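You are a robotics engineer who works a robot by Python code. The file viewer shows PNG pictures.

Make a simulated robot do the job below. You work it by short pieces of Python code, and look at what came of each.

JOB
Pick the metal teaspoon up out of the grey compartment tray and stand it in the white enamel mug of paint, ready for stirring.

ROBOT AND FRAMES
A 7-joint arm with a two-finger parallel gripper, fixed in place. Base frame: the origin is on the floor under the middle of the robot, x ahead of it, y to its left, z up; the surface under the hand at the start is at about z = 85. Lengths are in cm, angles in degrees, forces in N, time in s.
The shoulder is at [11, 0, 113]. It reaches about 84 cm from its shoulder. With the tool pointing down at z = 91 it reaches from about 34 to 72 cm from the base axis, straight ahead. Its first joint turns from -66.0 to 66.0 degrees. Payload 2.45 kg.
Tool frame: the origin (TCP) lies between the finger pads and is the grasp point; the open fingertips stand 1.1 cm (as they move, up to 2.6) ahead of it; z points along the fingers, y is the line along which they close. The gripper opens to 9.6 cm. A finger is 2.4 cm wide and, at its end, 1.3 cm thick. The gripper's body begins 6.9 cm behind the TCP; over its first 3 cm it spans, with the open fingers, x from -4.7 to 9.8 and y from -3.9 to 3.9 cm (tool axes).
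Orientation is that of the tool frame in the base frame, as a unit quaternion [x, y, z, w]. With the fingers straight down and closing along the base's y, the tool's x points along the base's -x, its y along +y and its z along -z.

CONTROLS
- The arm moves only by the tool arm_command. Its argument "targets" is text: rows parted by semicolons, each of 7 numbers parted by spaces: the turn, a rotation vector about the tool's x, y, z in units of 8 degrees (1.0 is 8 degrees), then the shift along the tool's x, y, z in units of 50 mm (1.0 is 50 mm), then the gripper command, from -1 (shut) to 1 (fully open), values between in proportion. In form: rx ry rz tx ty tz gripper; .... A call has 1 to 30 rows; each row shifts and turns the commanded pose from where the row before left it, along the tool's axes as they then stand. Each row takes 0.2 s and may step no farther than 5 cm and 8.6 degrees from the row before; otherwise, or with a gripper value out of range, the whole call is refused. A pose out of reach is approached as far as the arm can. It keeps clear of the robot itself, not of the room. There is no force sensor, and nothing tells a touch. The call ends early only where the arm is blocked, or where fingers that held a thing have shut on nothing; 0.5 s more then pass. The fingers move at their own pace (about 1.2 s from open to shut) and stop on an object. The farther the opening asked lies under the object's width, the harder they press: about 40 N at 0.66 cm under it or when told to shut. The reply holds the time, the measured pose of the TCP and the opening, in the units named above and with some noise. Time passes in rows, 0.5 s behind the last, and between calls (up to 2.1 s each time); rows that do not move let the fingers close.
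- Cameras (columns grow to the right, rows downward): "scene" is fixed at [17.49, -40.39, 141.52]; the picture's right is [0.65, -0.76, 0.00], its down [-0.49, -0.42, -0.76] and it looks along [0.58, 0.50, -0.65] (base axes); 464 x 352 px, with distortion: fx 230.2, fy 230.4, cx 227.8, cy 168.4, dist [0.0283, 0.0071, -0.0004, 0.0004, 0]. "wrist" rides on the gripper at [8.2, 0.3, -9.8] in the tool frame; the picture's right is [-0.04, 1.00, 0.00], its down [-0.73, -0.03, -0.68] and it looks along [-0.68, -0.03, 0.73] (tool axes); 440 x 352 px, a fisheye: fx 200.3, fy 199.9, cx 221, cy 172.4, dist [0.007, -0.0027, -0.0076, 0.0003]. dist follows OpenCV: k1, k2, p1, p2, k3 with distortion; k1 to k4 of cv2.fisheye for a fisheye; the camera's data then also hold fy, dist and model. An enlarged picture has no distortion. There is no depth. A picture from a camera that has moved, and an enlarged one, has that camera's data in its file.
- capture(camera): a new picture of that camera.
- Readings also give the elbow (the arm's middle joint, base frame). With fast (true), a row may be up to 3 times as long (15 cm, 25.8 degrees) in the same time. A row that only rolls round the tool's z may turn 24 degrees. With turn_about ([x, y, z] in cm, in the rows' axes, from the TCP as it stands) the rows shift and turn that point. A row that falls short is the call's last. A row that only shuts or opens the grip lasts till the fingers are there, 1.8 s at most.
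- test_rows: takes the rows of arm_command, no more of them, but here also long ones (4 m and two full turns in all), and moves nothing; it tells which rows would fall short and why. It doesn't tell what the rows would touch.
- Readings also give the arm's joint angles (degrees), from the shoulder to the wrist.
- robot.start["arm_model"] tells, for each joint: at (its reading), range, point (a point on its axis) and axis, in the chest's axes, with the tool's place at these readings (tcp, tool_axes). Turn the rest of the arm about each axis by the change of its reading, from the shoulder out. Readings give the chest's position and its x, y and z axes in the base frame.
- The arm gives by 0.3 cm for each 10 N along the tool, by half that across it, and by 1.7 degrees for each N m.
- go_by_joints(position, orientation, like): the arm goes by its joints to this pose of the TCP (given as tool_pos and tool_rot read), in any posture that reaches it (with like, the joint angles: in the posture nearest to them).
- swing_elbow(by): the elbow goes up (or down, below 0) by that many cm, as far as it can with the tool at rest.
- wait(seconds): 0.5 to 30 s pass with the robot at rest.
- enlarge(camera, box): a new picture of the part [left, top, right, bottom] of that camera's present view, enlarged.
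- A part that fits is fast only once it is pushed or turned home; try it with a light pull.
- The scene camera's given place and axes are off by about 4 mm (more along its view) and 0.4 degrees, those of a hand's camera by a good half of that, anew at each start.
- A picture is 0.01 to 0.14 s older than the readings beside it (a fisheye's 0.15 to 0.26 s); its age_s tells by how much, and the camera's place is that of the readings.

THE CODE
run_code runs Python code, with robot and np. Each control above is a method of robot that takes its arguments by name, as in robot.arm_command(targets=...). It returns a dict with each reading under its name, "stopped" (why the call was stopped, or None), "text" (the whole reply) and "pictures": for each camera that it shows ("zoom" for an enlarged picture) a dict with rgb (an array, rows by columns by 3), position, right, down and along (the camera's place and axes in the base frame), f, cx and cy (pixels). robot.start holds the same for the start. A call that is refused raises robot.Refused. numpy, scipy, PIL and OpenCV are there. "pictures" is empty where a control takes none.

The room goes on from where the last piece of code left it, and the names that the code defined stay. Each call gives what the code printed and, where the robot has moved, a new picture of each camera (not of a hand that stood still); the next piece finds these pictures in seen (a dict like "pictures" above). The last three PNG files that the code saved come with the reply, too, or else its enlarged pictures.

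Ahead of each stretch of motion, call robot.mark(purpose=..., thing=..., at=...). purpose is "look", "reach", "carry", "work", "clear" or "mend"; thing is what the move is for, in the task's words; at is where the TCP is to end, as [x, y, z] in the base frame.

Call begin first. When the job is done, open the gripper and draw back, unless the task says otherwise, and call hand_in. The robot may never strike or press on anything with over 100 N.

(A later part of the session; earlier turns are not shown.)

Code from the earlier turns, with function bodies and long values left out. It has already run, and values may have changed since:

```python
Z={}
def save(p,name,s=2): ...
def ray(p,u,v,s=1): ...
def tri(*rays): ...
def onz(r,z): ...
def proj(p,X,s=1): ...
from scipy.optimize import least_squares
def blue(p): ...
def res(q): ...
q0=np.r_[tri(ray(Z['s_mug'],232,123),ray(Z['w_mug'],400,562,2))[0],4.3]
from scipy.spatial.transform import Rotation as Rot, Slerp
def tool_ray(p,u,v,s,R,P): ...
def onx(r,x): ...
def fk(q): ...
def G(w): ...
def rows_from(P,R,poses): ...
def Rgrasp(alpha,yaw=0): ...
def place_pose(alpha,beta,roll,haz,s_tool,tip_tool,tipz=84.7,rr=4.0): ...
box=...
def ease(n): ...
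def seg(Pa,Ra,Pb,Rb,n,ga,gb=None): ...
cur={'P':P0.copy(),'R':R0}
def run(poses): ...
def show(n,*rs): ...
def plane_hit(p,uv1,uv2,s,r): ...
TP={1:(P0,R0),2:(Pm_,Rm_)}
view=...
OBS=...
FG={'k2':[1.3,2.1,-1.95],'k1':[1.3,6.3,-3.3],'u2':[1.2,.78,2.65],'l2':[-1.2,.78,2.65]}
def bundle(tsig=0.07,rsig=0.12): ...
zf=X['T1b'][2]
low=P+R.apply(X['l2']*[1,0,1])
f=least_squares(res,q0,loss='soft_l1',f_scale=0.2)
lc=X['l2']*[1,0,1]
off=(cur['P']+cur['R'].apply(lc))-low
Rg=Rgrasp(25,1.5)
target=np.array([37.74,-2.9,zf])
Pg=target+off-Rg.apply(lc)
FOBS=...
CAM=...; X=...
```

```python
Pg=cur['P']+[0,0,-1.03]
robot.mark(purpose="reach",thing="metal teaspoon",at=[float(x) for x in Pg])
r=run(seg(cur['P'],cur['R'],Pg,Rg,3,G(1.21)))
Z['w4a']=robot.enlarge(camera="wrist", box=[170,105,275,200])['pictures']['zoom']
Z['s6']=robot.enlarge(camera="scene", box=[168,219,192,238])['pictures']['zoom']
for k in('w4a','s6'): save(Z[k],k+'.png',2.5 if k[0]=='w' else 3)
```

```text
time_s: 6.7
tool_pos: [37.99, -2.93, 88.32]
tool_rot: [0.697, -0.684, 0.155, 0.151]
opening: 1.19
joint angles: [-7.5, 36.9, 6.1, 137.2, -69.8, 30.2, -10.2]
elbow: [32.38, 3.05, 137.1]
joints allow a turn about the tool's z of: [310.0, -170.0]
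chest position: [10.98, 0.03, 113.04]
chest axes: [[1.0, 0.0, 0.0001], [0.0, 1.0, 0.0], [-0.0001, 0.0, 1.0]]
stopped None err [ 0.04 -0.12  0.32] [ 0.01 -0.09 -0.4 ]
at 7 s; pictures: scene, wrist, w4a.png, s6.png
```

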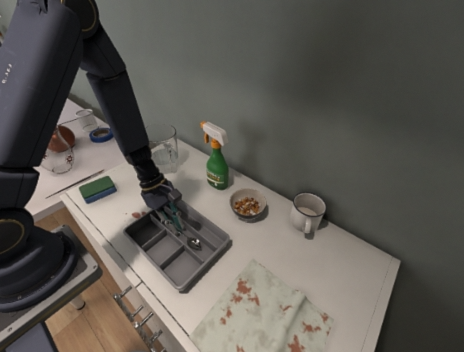

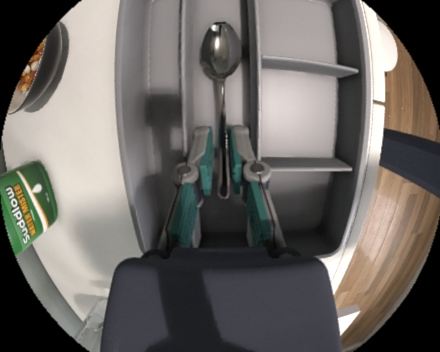

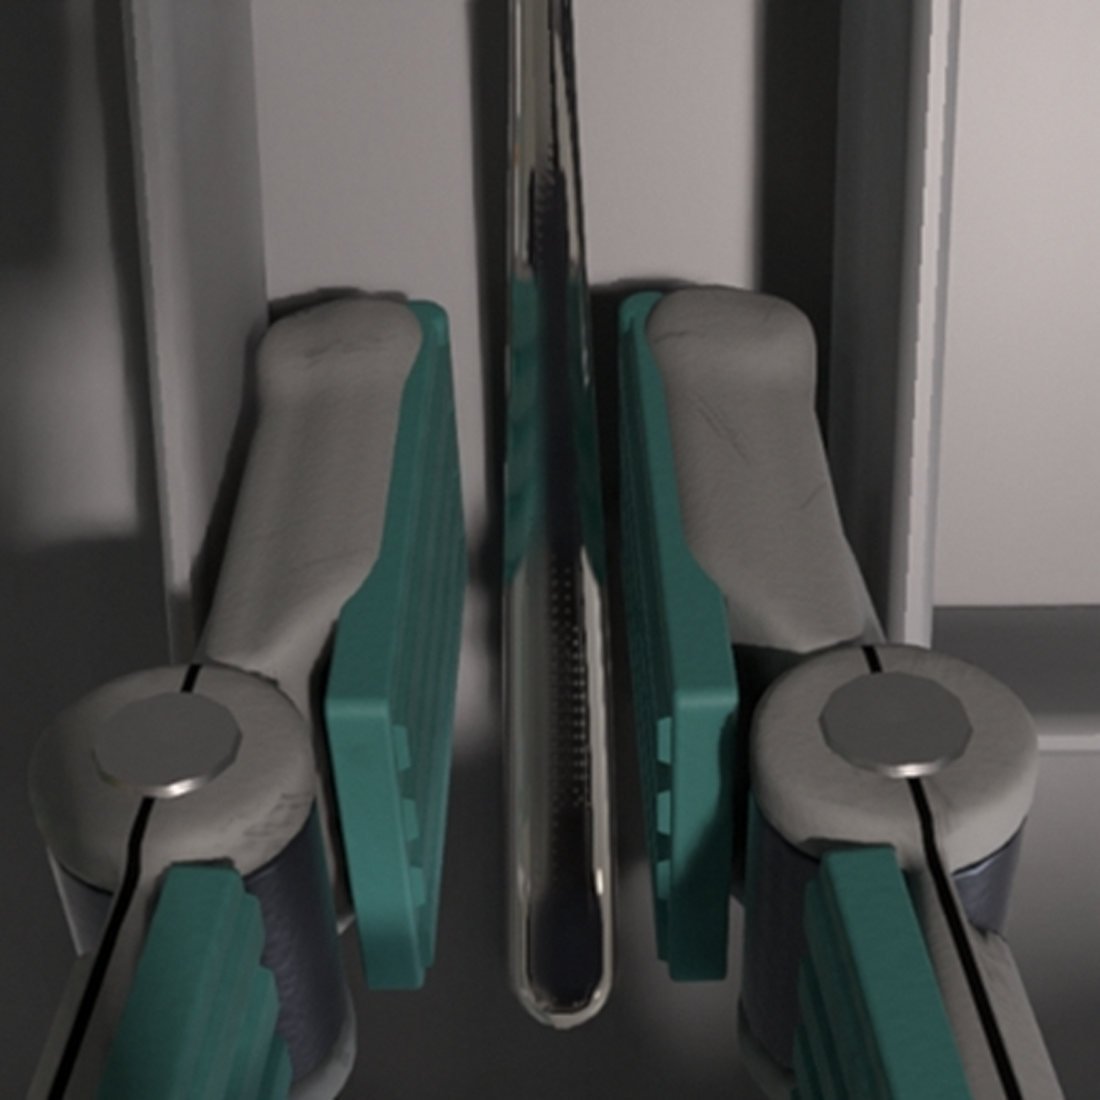

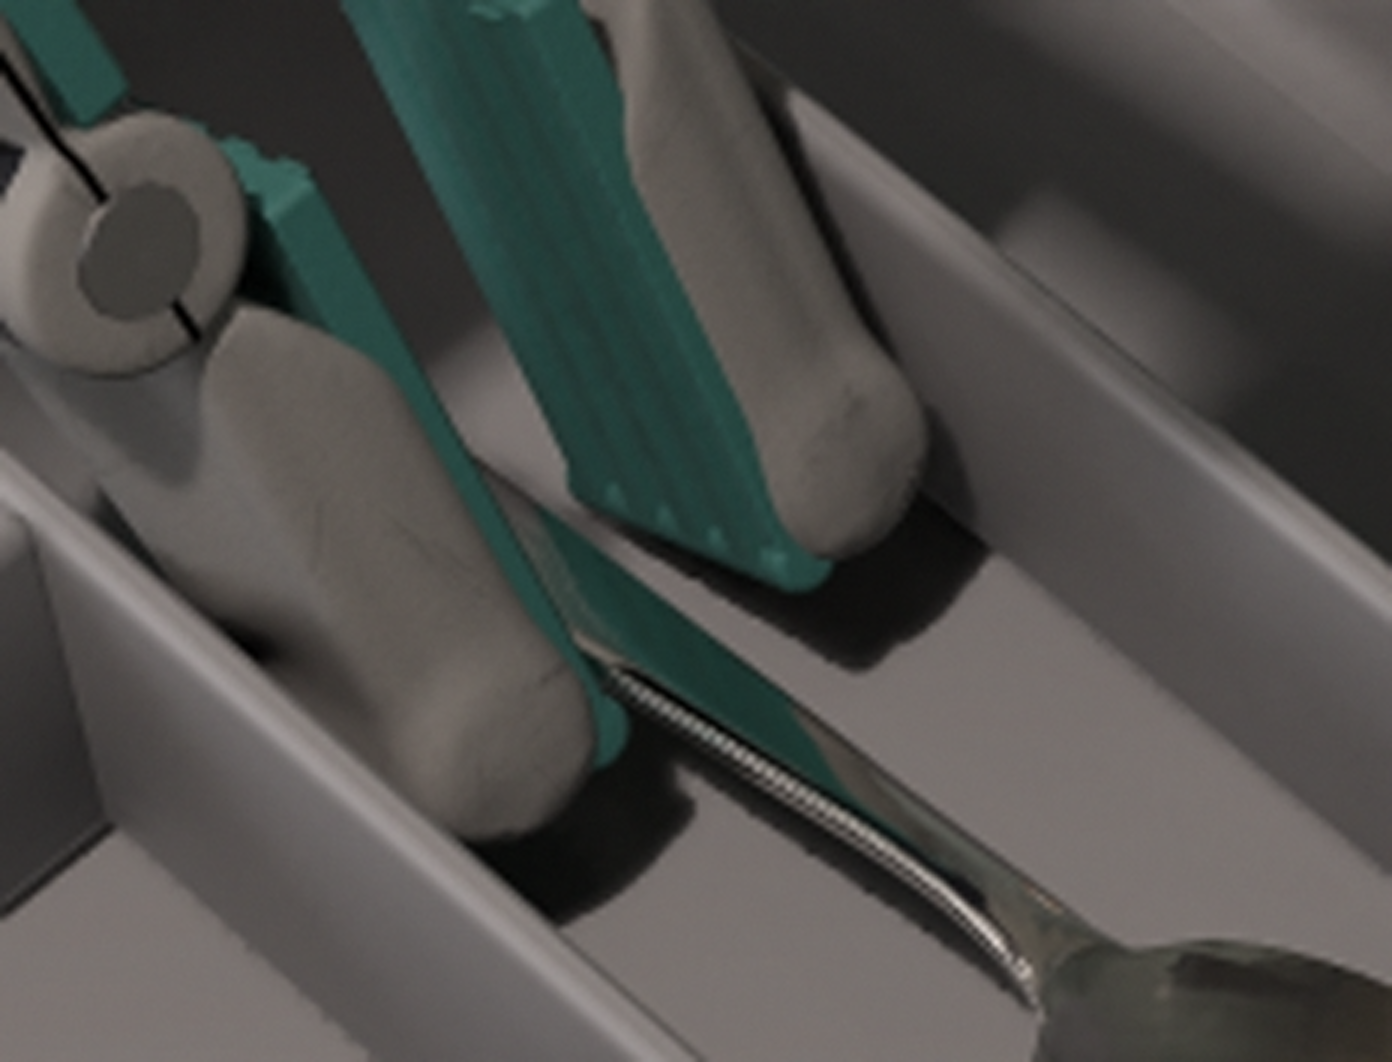

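```python
robot.mark(purpose="reach",thing="metal teaspoon",at=[float(x) for x in Pg])
r=run([(Pg+[0,0,0.05],Rg,-1)]*4)
TP[4]=(cur['Pm'],cur['Rm'])
Z['w5a']=robot.enlarge(camera="wrist", box=[165,15,275,205])['pictures']['zoom']
Z['s7']=robot.enlarge(camera="scene", box=[155,212,207,255])['pictures']['zoom']
for k in('w5a','s7'): save(Z[k],k+'.png',2.5)
```

```text
time_s: 12.5
tool_pos: [38.05, -2.86, 88.17]
tool_rot: [0.697, -0.683, 0.157, 0.151]
opening: 0.81
joint angles: [-8.0, 37.0, 6.0, 137.2, -70.1, 30.3, -9.8]
elbow: [32.31, 3.34, 137.08]
joints allow a turn about the tool's z of: [300.0, -170.0]
chest position: [10.98, 0.03, 113.04]
chest axes: [[1.0, 0.0, 0.0001], [0.0, 1.0, 0.0], [-0.0001, 0.0, 1.0]]
stopped None err [ 0.1  -0.05  0.12] [-0.16 -0.23 -0.29]
at 13 s; pictures: scene, wrist, w5a.png, s7.png
```

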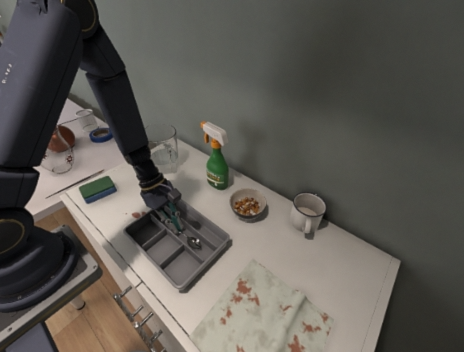

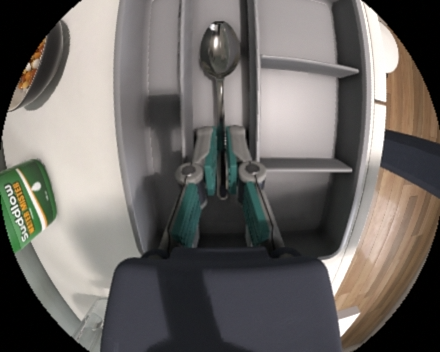

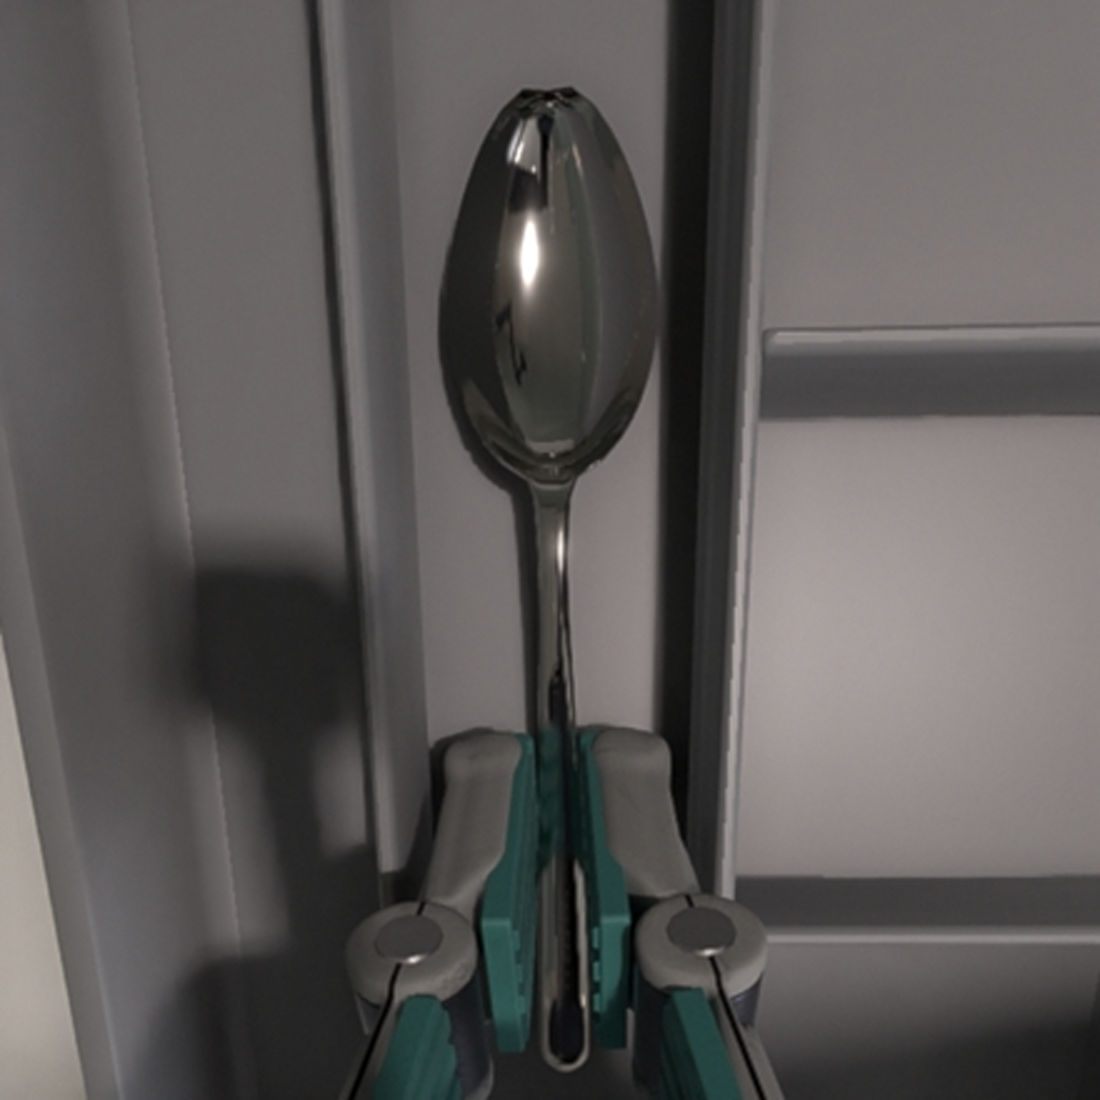

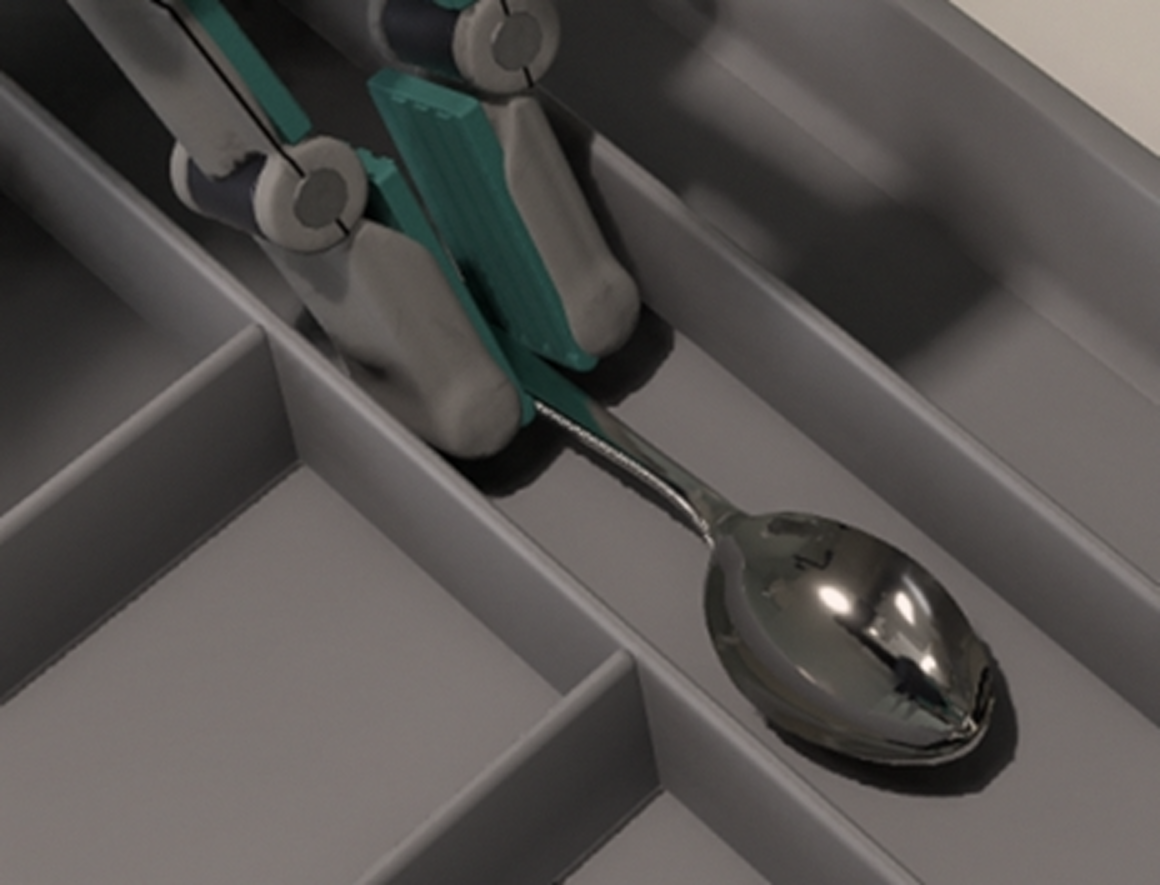

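```python
Pl=Pg+[-0.05,-0.3,7.0]
robot.mark(purpose="carry",thing="metal teaspoon",at=[float(x) for x in Pl])
r=run(seg(cur['P'],cur['R'],Pl,Rg,7,-1))
TP[5]=(cur['Pm'],cur['Rm'])
Z['w6a']=robot.enlarge(camera="wrist", box=[165,15,275,205])['pictures']['zoom']
Z['s8']=robot.enlarge(camera="scene", box=[143,193,207,245])['pictures']['zoom']
for k in('w6a','s8'): save(Z[k],k+'.png',2.5)
```

```text
time_s: 14.2
tool_pos: [37.79, -3.16, 94.99]
tool_rot: [0.698, -0.683, 0.157, 0.151]
opening: 0.81
joint angles: [-1.1, 22.6, 13.0, 138.6, -53.5, 37.8, -29.6]
elbow: [25.71, 0.9, 141.81]
joints allow a turn about the tool's z of: [270.0, -150.0]
chest position: [10.99, 0.03, 113.04]
chest axes: [[1.0, 0.0, 0.0], [0.0, 1.0, 0.0], [0.0, 0.0, 1.0]]
stopped None err [-0.11 -0.05 -0.01] [-0.14 -0.21 -0.21]
at 14 s; pictures: scene, wrist, w6a.png, s8.png
```

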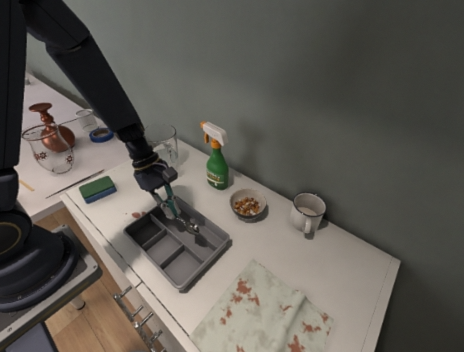

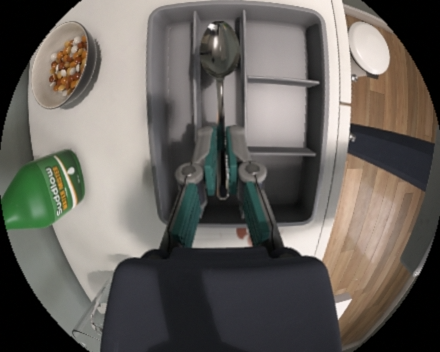

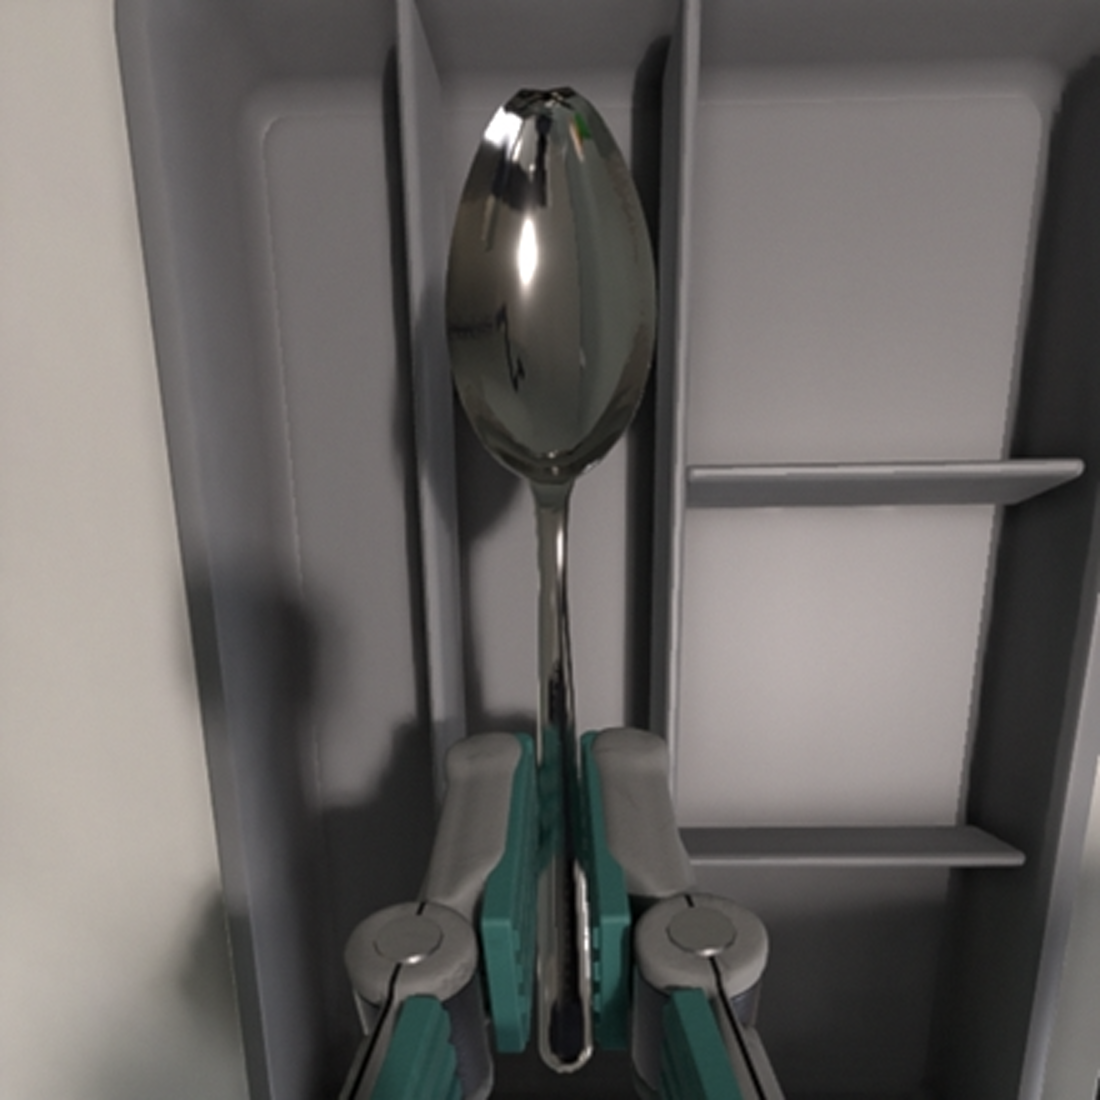

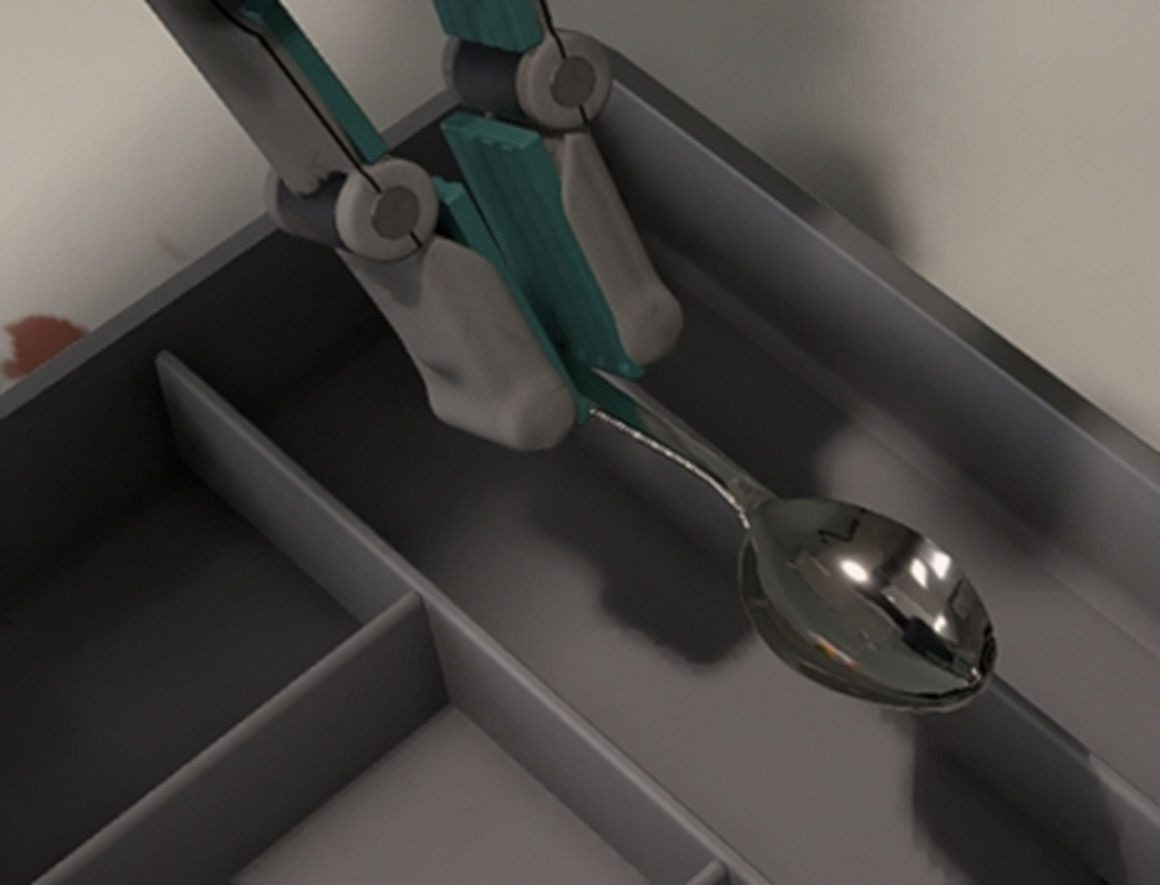

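```python
P4,R4=TP[4]
sp={n:R4.inv().apply(X[n]+[0.1,0,0]-P4) for n in('end','neck','tip')};print(sp)
bs=[(CAM(k),blue(Z[k])) for k in('s_mug','w_mug')]
f=least_squares(res,q0,loss='soft_l1',f_scale=0.2);print('mug',f.x,np.std(f.fun));MUG=f.x[:3].copy()
zt=X['dotA'][2]
bp=np.array([onz(ray(CAM('w_mug'),*uv,2),zt) for uv in [(370,195),(440,182),(520,198),(600,247),(645,310)]]+[onz(ray(CAM('s_mug'),*uv),zt) for uv in[(131,207),(148,236),(180,258),(250,260)]])
print(np.hypot(bp[:,0]-MUG[0],bp[:,1]-MUG[1]))
print('wall',[onz(ray(CAM('s_mug'),*uv),zt) for uv in [(0,32),(300,195),(463,283)]])
tip_tool=sp['tip'];end_tool=sp['end']
fing=np.array([[x,y,z] for x in(-1.25,1.25) for y,z in((-2.1,2.2),(-0.8,2.6),(0.8,2.6),(2.1,2.2),(-2.1,0),(2.1,0),(-2.9,-2),(2.9,-2))])
for beta,roll,rr in[(15,-30,3.6),(15,-30,2.6),(12,-30,2.4),(18,-30,2.6)]:
    Pm,Rm,tip=place_pose(25,beta,roll,90,tip_tool-end_tool,tip_tool,tipz=zt+0.5,rr=rr)
    Bx=Rm.apply(box)+Pm;Fg=Rm.apply(fing)+Pm
    print(beta,roll,rr,Pm,'z',Rm.apply([0,0,1]),'tip',tip,'maxx',Bx[:,0].max().round(1),'minz',Bx[:,2].min().round(1))
    print(' finger r',np.hypot(*(Fg-MUG)[8:,:2].T),'dz',(Fg-MUG)[8:,2])
    print(robot.test_rows(targets=rows_from(cur['P'],cur['R'],[(Pm+[0,0,10],Rm,-1),(Pm,Rm,-1)]))['text'].split('\n')[0])
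```

```text
{'end': array([-4.54,  0.08,  0.73]), 'neck': array([4.4 , 0.19, 3.69]), 'tip': array([8.41, 0.27, 5.99])}
mug [ 64.71 -29.14  93.02   4.3 ] 0.07804518511490685
[3.89 3.91 3.85 3.85 4.03 3.96 3.86 3.84 3.99]
wall [array([ 69.49, -11.91,  85.12]), array([ 69.66, -33.15,  85.12]), array([ 69.77, -42.48,  85.12])]
15 -30 3.6 [ 63.64 -26.98  95.88] z [ 0.46  0.68 -0.57] tip [ 64.71 -27.52  85.62] maxx 67.3 minz 90.2
 finger r [2.49 2.9  3.68 4.46 0.7  3.96 1.32 4.96] dz [0.89 0.48 0.26 0.3  2.15 1.56 3.4  2.58]
every row is in reach
15 -30 2.6 [ 63.64 -27.98  95.88] z [ 0.46  0.68 -0.57] tip [ 64.71 -28.52  85.62] maxx 67.3 minz 90.2
 finger r [1.82 1.94 2.71 3.61 0.77 3.43 2.3  4.76] dz [0.89 0.48 0.26 0.3  2.15 1.56 3.4  2.58]
every row is in reach
12 -30 2.4 [ 63.64 -28.31  95.9 ] z [ 0.46  0.71 -0.53] tip [ 64.71 -28.31  85.62] maxx 67.3 minz 89.7
 finger r [1.72 1.74 2.52 3.45 0.99 3.33 2.65 4.73] dz [0.9  0.53 0.35 0.41 2.08 1.59 3.24 2.56]
every row is in reach
18 -30 2.6 [ 63.64 -27.87  95.84] z [ 0.46  0.65 -0.61] tip [ 64.71 -28.94  85.62] maxx 67.3 minz 90.7
 finger r [1.83 1.93 2.69 3.59 0.71 3.45 2.15 4.77] dz [0.87 0.41 0.14 0.17 2.2  1.5  3.54 2.58]
every row is in reach
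at 14 s; pictures: scene, wrist
```

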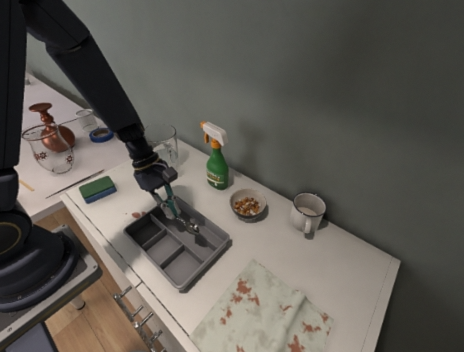

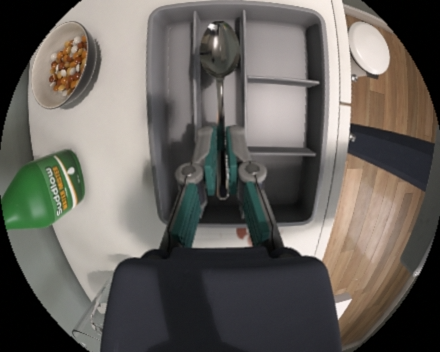

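```python
Pm,Rm,tip=place_pose(25,14,-30,90,tip_tool-end_tool,tip_tool,tipz=zt+0.5,rr=2.5)
Pa=Pm+[0,0,9.4]
c0=cur['P'];c1=c0+[3,-3,10];c2=Pa+[-6,5,4];c3=Pa
sl=Slerp([0,1],Rot.concatenate([cur['R'],Rm]))
poses=[((1-s)**3*c0+3*s*(1-s)**2*c1+3*s*s*(1-s)*c2+s**3*c3,sl(min(s,1)),-1) for s in ease(22)]
T=np.array([p+r_.apply(tip_tool) for p,r_,g in poses]);print(T[::3],T[-1]);mx=max((r_.apply(box)+p)[:,0].max() for p,r_,g in poses);print(mx)
t=robot.test_rows(targets=rows_from(cur['P'],cur['R'],poses))['text'];print(t)
if t.startswith('every') and T[:,2].min()>93 and mx<68:
    robot.mark(purpose="carry",thing="metal teaspoon",at=[float(x) for x in Pa])
    r=run(poses)
    TP[6]=(cur['Pm'],cur['Rm'])
    Z['w7']=robot.enlarge(camera="wrist", box=[150,0,290,130])['pictures']['zoom']
    Z['s9']=robot.enlarge(camera="scene", box=[275,160,365,245])['pictures']['zoom']
    for k in('w7','s9'): save(Z[k],k+'.png',2.5)
```

```text
[[ 37.93 -13.3   93.21]
 [ 38.67 -13.97  94.32]
 [ 41.42 -16.16  96.05]
 [ 46.95 -20.07  97.34]
 [ 54.   -24.37  97.51]
 [ 60.08 -27.28  96.66]
 [ 63.63 -28.34  95.53]
 [ 64.71 -28.48  95.02]] [ 64.71 -28.48  95.02]
67.31156870861551
every row is in reach
time_s: 18.9
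tool_pos: [63.72, -28.21, 105.48]
tool_rot: [-0.476, 0.745, 0.185, 0.43]
opening: 0.81
joint angles: [53.3, 70.2, 28.0, 36.2, 29.1, 85.1, -111.2]
elbow: [30.5, -24.07, 121.42]
joints allow a turn about the tool's z of: [290.0, -70.0]
chest position: [10.99, 0.03, 113.04]
chest axes: [[1.0, 0.0, 0.0], [0.0, 1.0, 0.0], [0.0, 0.0, 1.0]]
stopped None err [ 0.08 -0.08  0.19] [-0.23  0.08 -0.14]
at 19 s; pictures: scene, wrist, w7.png, s9.png
```

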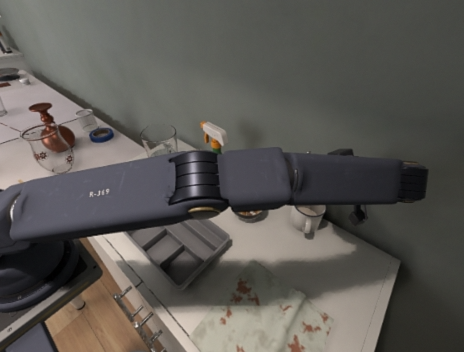

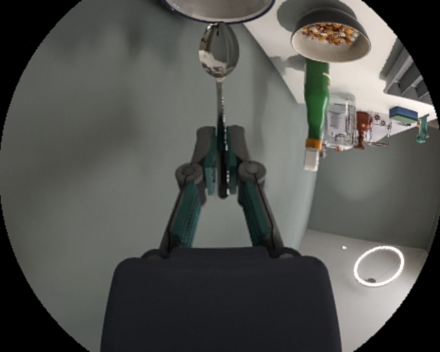

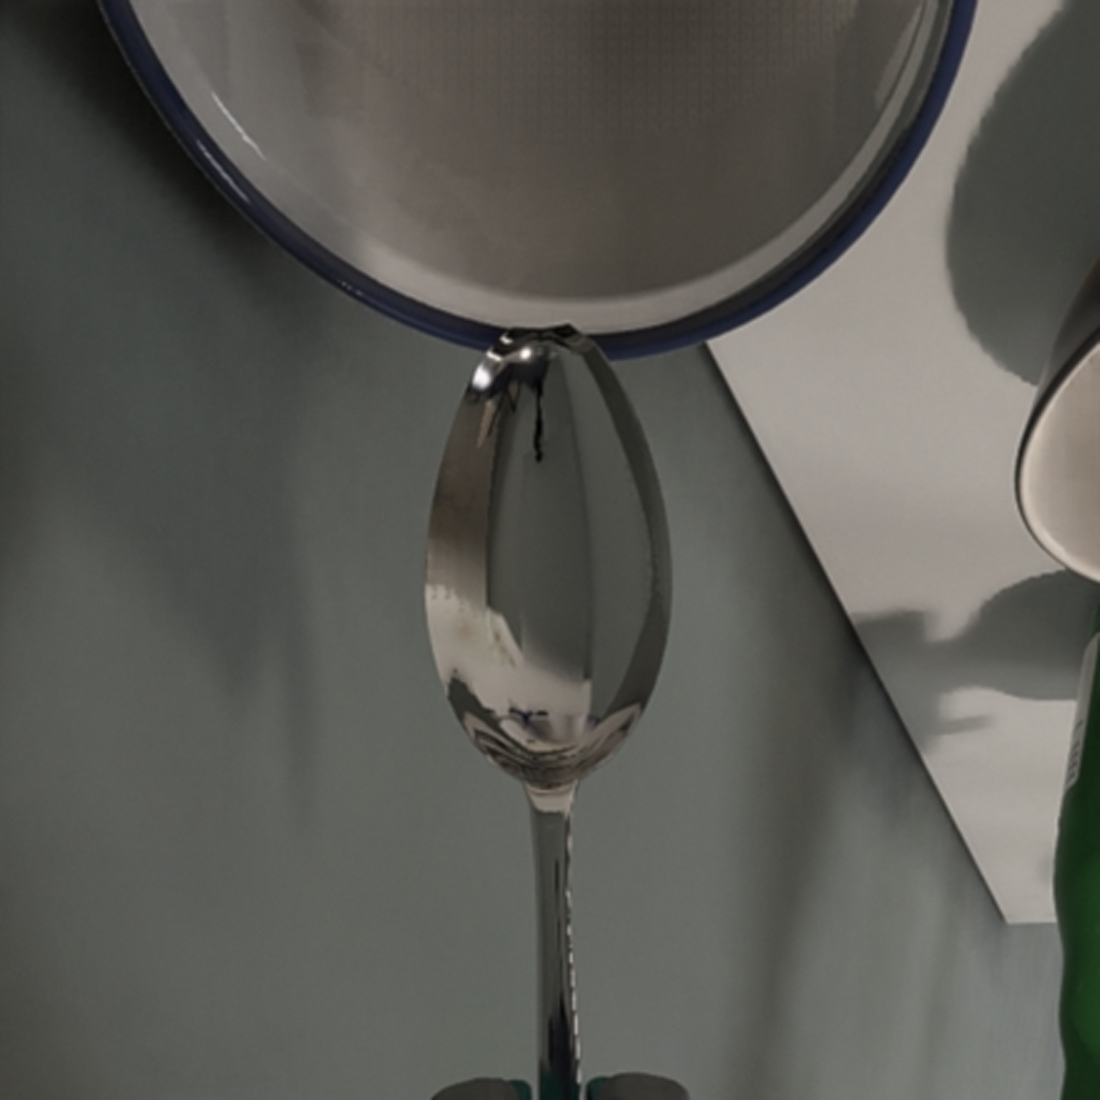

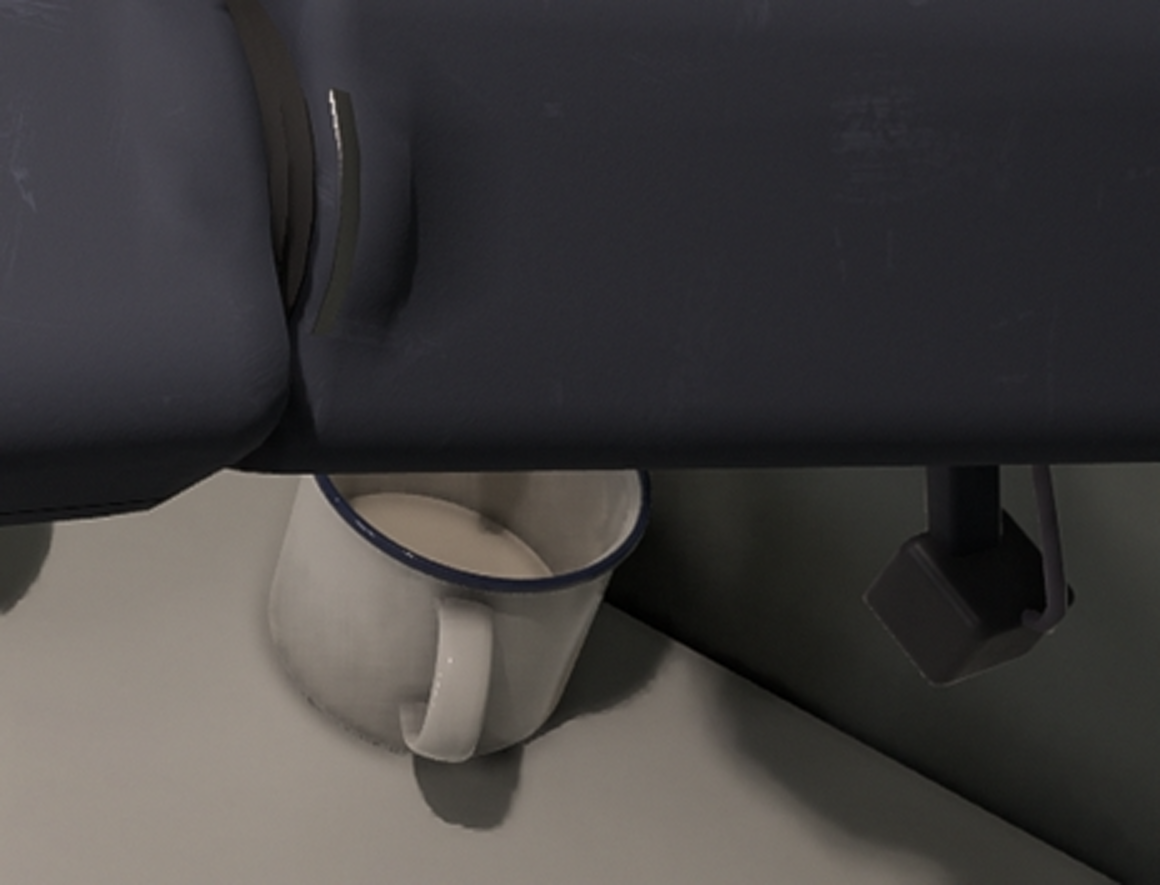

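```python
def wcal(p):
    p=dict(p);M=np.c_[p['right'],p['down'],p['along']]
    p['position']=p['position']+M@[-0.04,0.15,-0.2];M=M@Rot.from_rotvec(np.radians([-0.03,-0.02,-0.11])).as_matrix()
    p.update(right=M[:,0],down=M[:,1],along=M[:,2]);return p
def blue2(p):
    im=np.asarray(p['rgb']).astype(int)
    v,u=np.nonzero((im[...,2]-im[...,0]>8)&(im[...,2]-im[...,1]>8));return np.c_[u,v]
w7=wcal(Z['w7'])
bs=[(CAM(k),blue(Z[k])[::n]) for k,n in(('s_mug',1),('w_mug',4))]+[(w7,blue2(w7)[::3])]
f=least_squares(res,np.r_[MUG,4.3],loss='soft_l1',f_scale=0.2);print('all',f.x,np.std(f.fun),[len(b[1]) for b in bs])
bs=[(w7,blue2(w7))]
f=least_squares(lambda q:res(np.r_[q,4.3]),MUG,loss='soft_l1',f_scale=0.2);print('wrist only',f.x,np.std(f.fun))
tipw=cur['Pm']+cur['Rm'].apply(tip_tool);print('tip',tipw,proj(w7,tipw,2.5))
print('cam',Z['w7']['position'],'mug handle',tri(ray(CAM('s_mug'),224,215),ray(CAM('w_mug'),205,330,2)))
print('wall',[onz(ray(w7,*uv,2.5),zt) for uv in[(706,345),(860,640),(1003,915)]])
```

```text
all [ 64.94 -29.18  92.77   4.3 ] 0.08619423640391334 [682, 684, 732]
wrist only [ 64.92 -29.21  92.75] 0.06691355425639717
tip [ 64.77 -28.61  95.21] [[546.11 337.78]]
cam [ 57.28 -39.26 104.12] mug handle (array([ 58.68, -31.73,  92.58]), [0.21, 0.21])
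wall [array([ 69.87, -14.91,  85.12]), array([69.94, -0.85, 85.12]), array([70.18, 35.52, 85.12])]
at 19 s; pictures: none, as the robot has not moved
```

```python
MUG=np.array([64.93,-29.2,92.76])
Pd=Pm+[0.1,0.1,-0.15]
poses=seg(cur['P'],cur['R'],Pd,Rm,13,-1)
t=robot.test_rows(targets=rows_from(cur['P'],cur['R'],poses))['text'];print(t)
if t.startswith('every'):
    robot.mark(purpose="carry",thing="metal teaspoon",at=[float(x) for x in Pd])
    r=run(poses)
    print('tip',cur['Pm']+cur['Rm'].apply(tip_tool))
    Z['w8']=robot.enlarge(camera="wrist", box=[130,40,310,210])['pictures']['zoom']
    Z['s10']=robot.enlarge(camera="scene", box=[275,165,355,240])['pictures']['zoom']
    for k in('w8','s10'): save(Z[k],k+'.png',2.5)
```

```text
every row is in reach
time_s: 21.7
tool_pos: [63.83, -28.28, 95.92]
tool_rot: [-0.477, 0.745, 0.184, 0.429]
opening: 0.81
joint angles: [52.9, 79.7, 27.4, 35.0, 27.9, 80.3, -117.9]
elbow: [31.54, -24.97, 116.34]
joints allow a turn about the tool's z of: [290.0, -60.0]
chest position: [10.99, 0.03, 113.04]
chest axes: [[1.0, 0.0, 0.0], [0.0, 1.0, 0.0], [0.0, 0.0, 1.0]]
stopped None err [ 0.09 -0.25  0.18] [-0.42  0.09 -0.08]
tip [ 64.88 -28.71  85.65]
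at 22 s; pictures: scene, wrist, w8.png, s10.png
```

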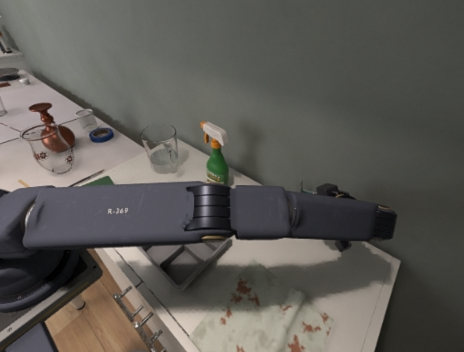

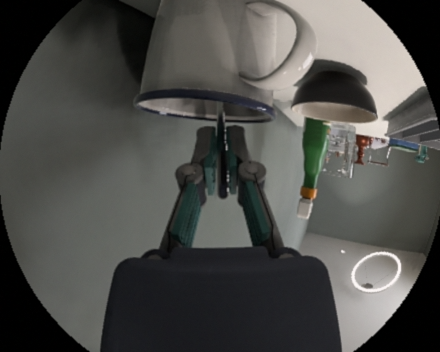

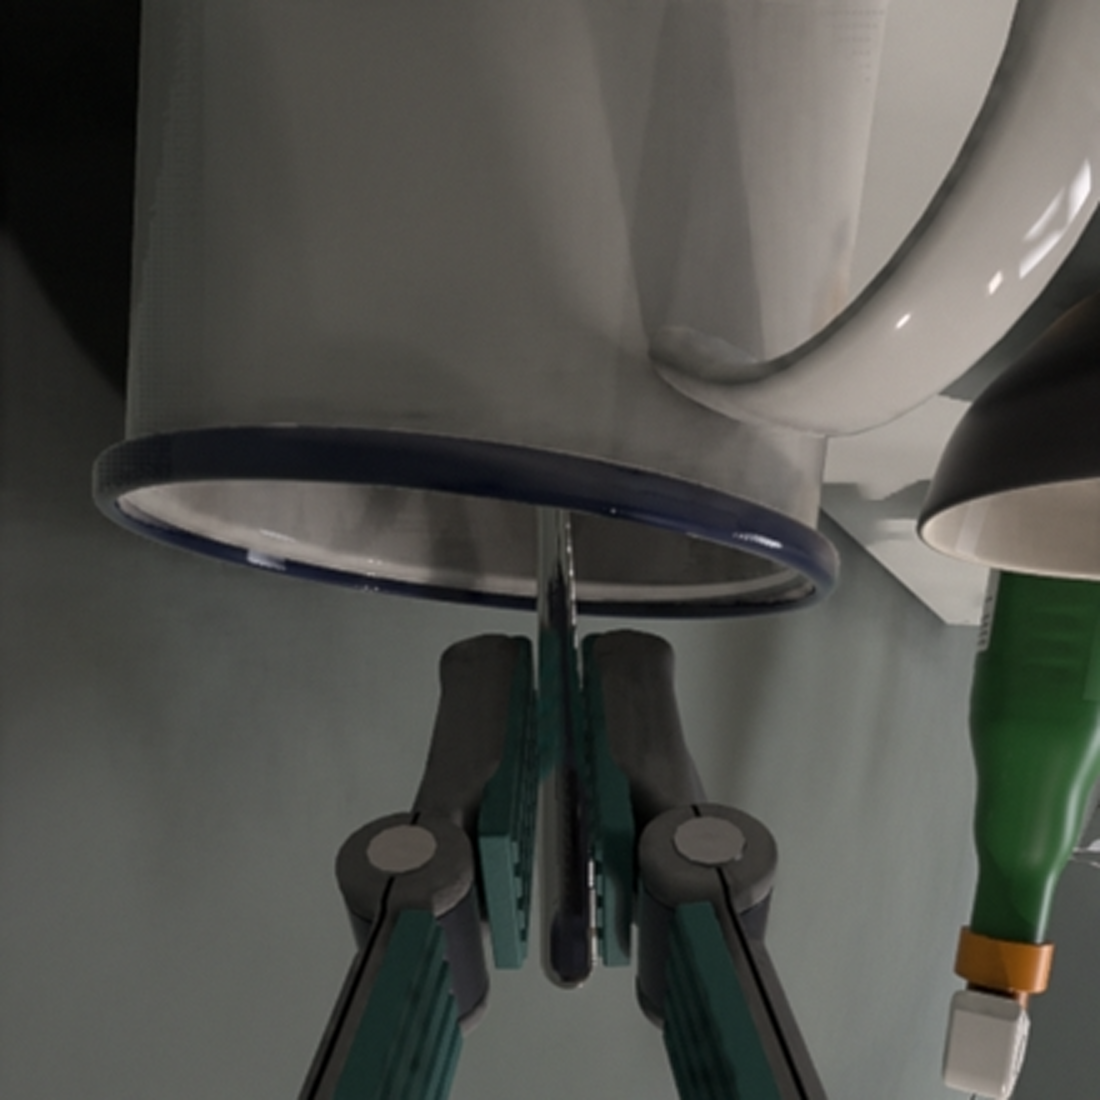

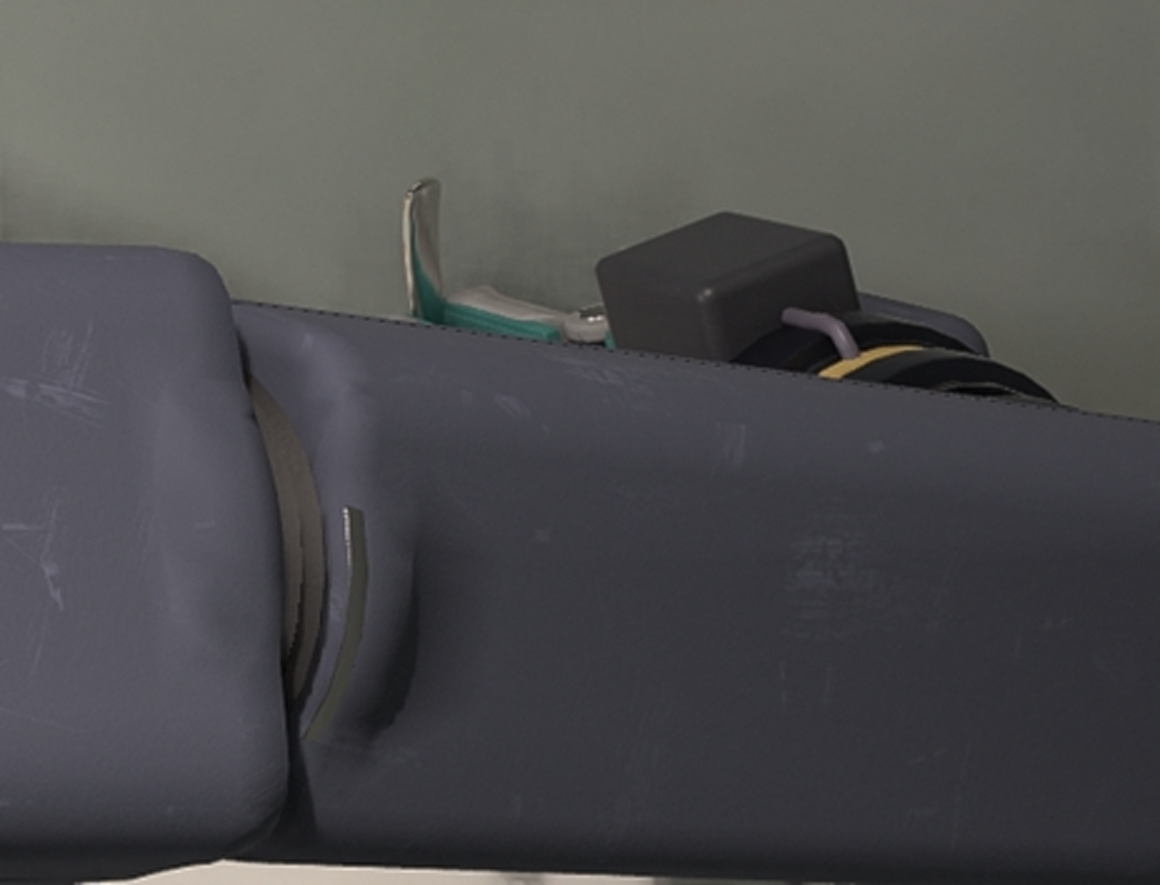

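```python
w8=wcal(Z['w8']);uv=blue2(w8)
o=w8['position'];D=np.array([ray(w8,u,v)[1] for u,v in uv[::4]])
th=np.linspace(0,2*np.pi,720)
def res3(q,o=o,D=D):
    C=np.c_[q[0]+4.3*np.cos(th),q[1]+4.3*np.sin(th),np.full_like(th,q[2])]-o
    return np.sqrt(np.maximum(((C**2).sum(1)[None]-(D@C.T)**2).min(1),1e-8))
f=least_squares(res3,MUG,loss='soft_l1',f_scale=0.2,diff_step=1e-4);print('rim',f.x,np.sqrt(np.mean(f.fun**2)))
print('tip below rim',f.x[2]-(cur['Pm']+cur['Rm'].apply(tip_tool))[2])
for w in(0.8,2.4):
    Fg=cur['Rm'].apply([[1.25,s*(w/2+t),z] for s in(-1,1) for t,z in((0,2.6),(1.3,2.2),(2.1,-2))])+cur['Pm']
    print(w,'r',np.hypot(*(Fg-f.x)[:,:2].T),'dz',(Fg-f.x)[:,2],'maxx',Fg[:,0].max())
Pr=cur['P']+Rm.apply([0,0,-8])+[-2,0,9]
print(Pr,robot.test_rows(targets=rows_from(cur['P'],cur['R'],[(cur['P']+Rm.apply([0,0,-5]),Rm,G(2.4)),(Pr,Rm,G(2.4))]))['text'])
```

```text
rim [ 64.59 -29.34  92.87] 0.0694712921837654
tip below rim 7.220736881339391
0.8 r [2.04 1.85 2.2  2.34 3.05 4.09] dz [0.62 1.02 3.5  0.51 0.56 2.82] maxx 66.10404185712244
2.4 r [2.02 2.31 2.74 2.84 3.74 4.81] dz [0.72 1.12 3.6  0.4  0.45 2.71] maxx 66.79861020679674
[ 58.03 -33.53 109.21] every row is in reach
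at 22 s; pictures: scene, wrist
```

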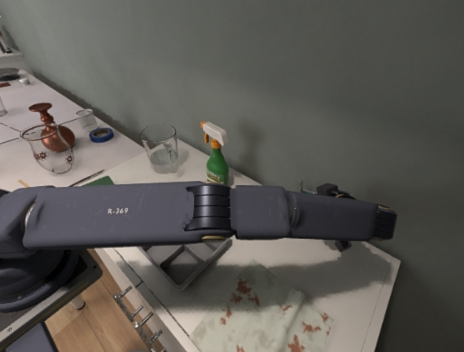

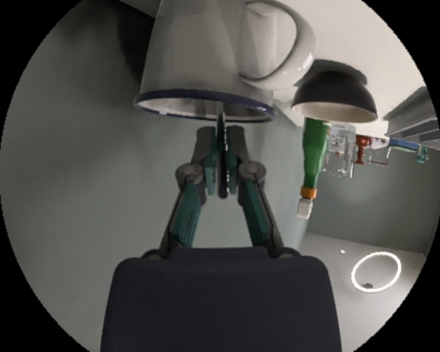

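```python
robot.mark(purpose="clear",thing="metal teaspoon",at=[float(x) for x in cur['P']])
r=run([(cur['P'],Rm,G(2.6))])
Z['w9']=robot.enlarge(camera="wrist", box=[130,40,310,210])['pictures']['zoom']
Z['s11']=robot.enlarge(camera="scene", box=[275,165,355,240])['pictures']['zoom']
for k in('w9','s11'): save(Z[k],k+'.png',2)
```

```text
time_s: 22.7
tool_pos: [63.83, -28.28, 95.93]
tool_rot: [-0.476, 0.745, 0.184, 0.429]
opening: 2.6
joint angles: [52.9, 79.7, 27.4, 35.0, 27.9, 80.2, -117.9]
elbow: [31.54, -24.97, 116.34]
joints allow a turn about the tool's z of: [290.0, -60.0]
chest position: [10.99, 0.03, 113.04]
chest axes: [[1.0, 0.0, 0.0], [0.0, 1.0, 0.0], [0.0, 0.0, 1.0]]
stopped None err [ 0.09 -0.25  0.19] [-0.37  0.11 -0.17]
at 23 s; pictures: scene, wrist, w9.png, s11.png
```

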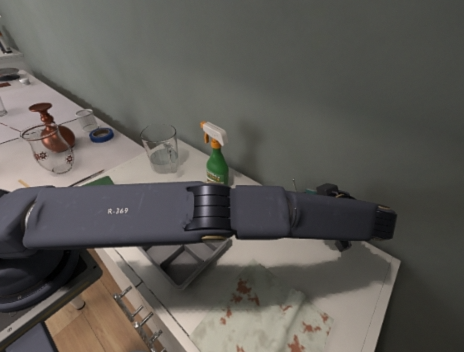

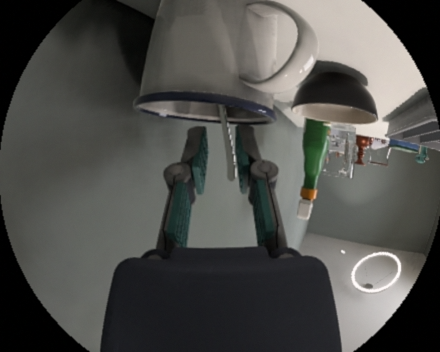

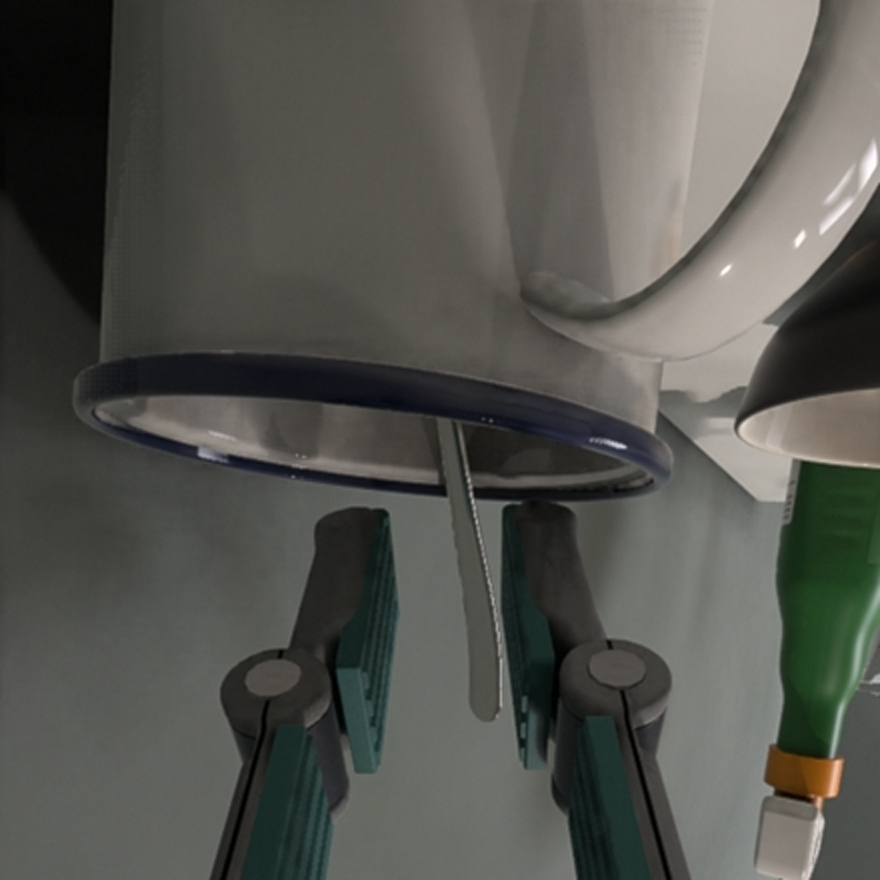

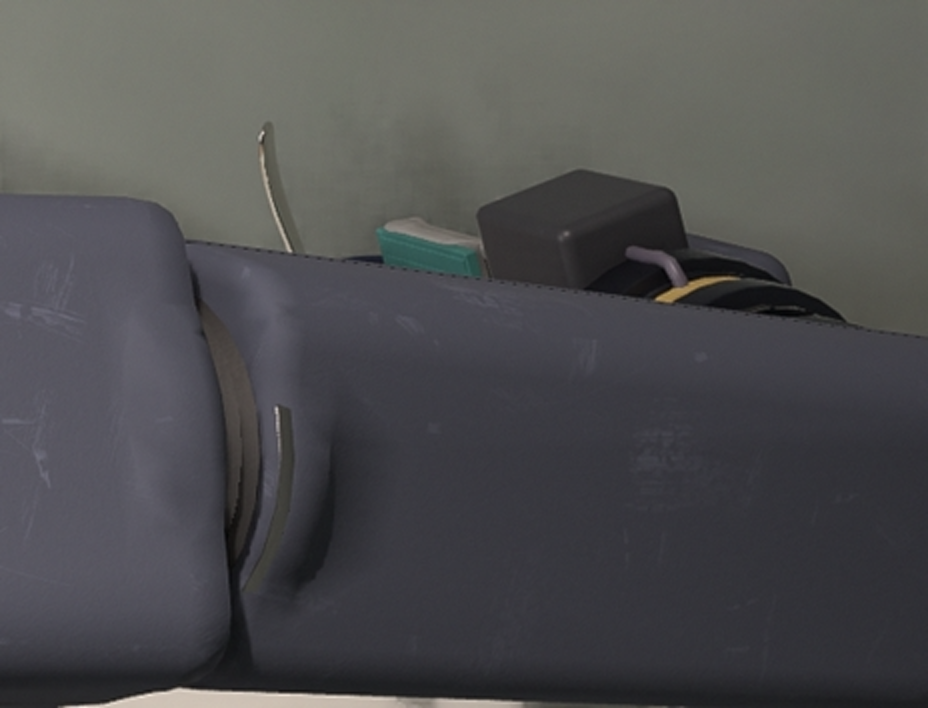

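```python
c0=cur['P'];Pr=c0+Rm.apply([0,0,-8])+[-3,0,10];c1=c0+Rm.apply([0,0,-7])
ss=ease(11)
poses=[((1-s)**2*c0+2*s*(1-s)*c1+s*s*Pr,Rm,G(2.6) if i<4 else min(1,G(2.6)+(1-G(2.6))*(i-3)/6)) for i,s in enumerate(ss)]
t=robot.test_rows(targets=rows_from(cur['P'],cur['R'],poses))['text'];print(t)
if t.startswith('every'):
    robot.mark(purpose="clear",thing="metal teaspoon",at=[float(x) for x in Pr])
    r=run(poses)
    Z['s12']=robot.enlarge(camera="scene", box=[270,170,345,245])['pictures']['zoom']
    Z['s13']=robot.enlarge(camera="scene", box=[115,185,240,300])['pictures']['zoom']
    Z['w10']=robot.enlarge(camera="wrist", box=[160,0,280,90])['pictures']['zoom']
    for k in('s12','s13','w10'): save(Z[k],k+'.png',2)
```

```text
every row is in reach
time_s: 25.3
tool_pos: [57.19, -33.59, 110.35]
tool_rot: [-0.474, 0.745, 0.184, 0.432]
opening: 9.56
joint angles: [60.6, 67.5, 28.5, 31.8, 28.4, 96.3, -110.8]
elbow: [27.21, -26.17, 123.08]
joints allow a turn about the tool's z of: [290.0, -60.0]
chest position: [10.99, 0.03, 113.04]
chest axes: [[1.0, 0.0, 0.0], [0.0, 1.0, 0.0], [0.0, 0.0, 1.0]]
stopped None err [ 0.16 -0.06  0.14] [-0.11 -0.1  -0.4 ]
at 25 s; pictures: scene, wrist, s12.png, s13.png, w10.png
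```

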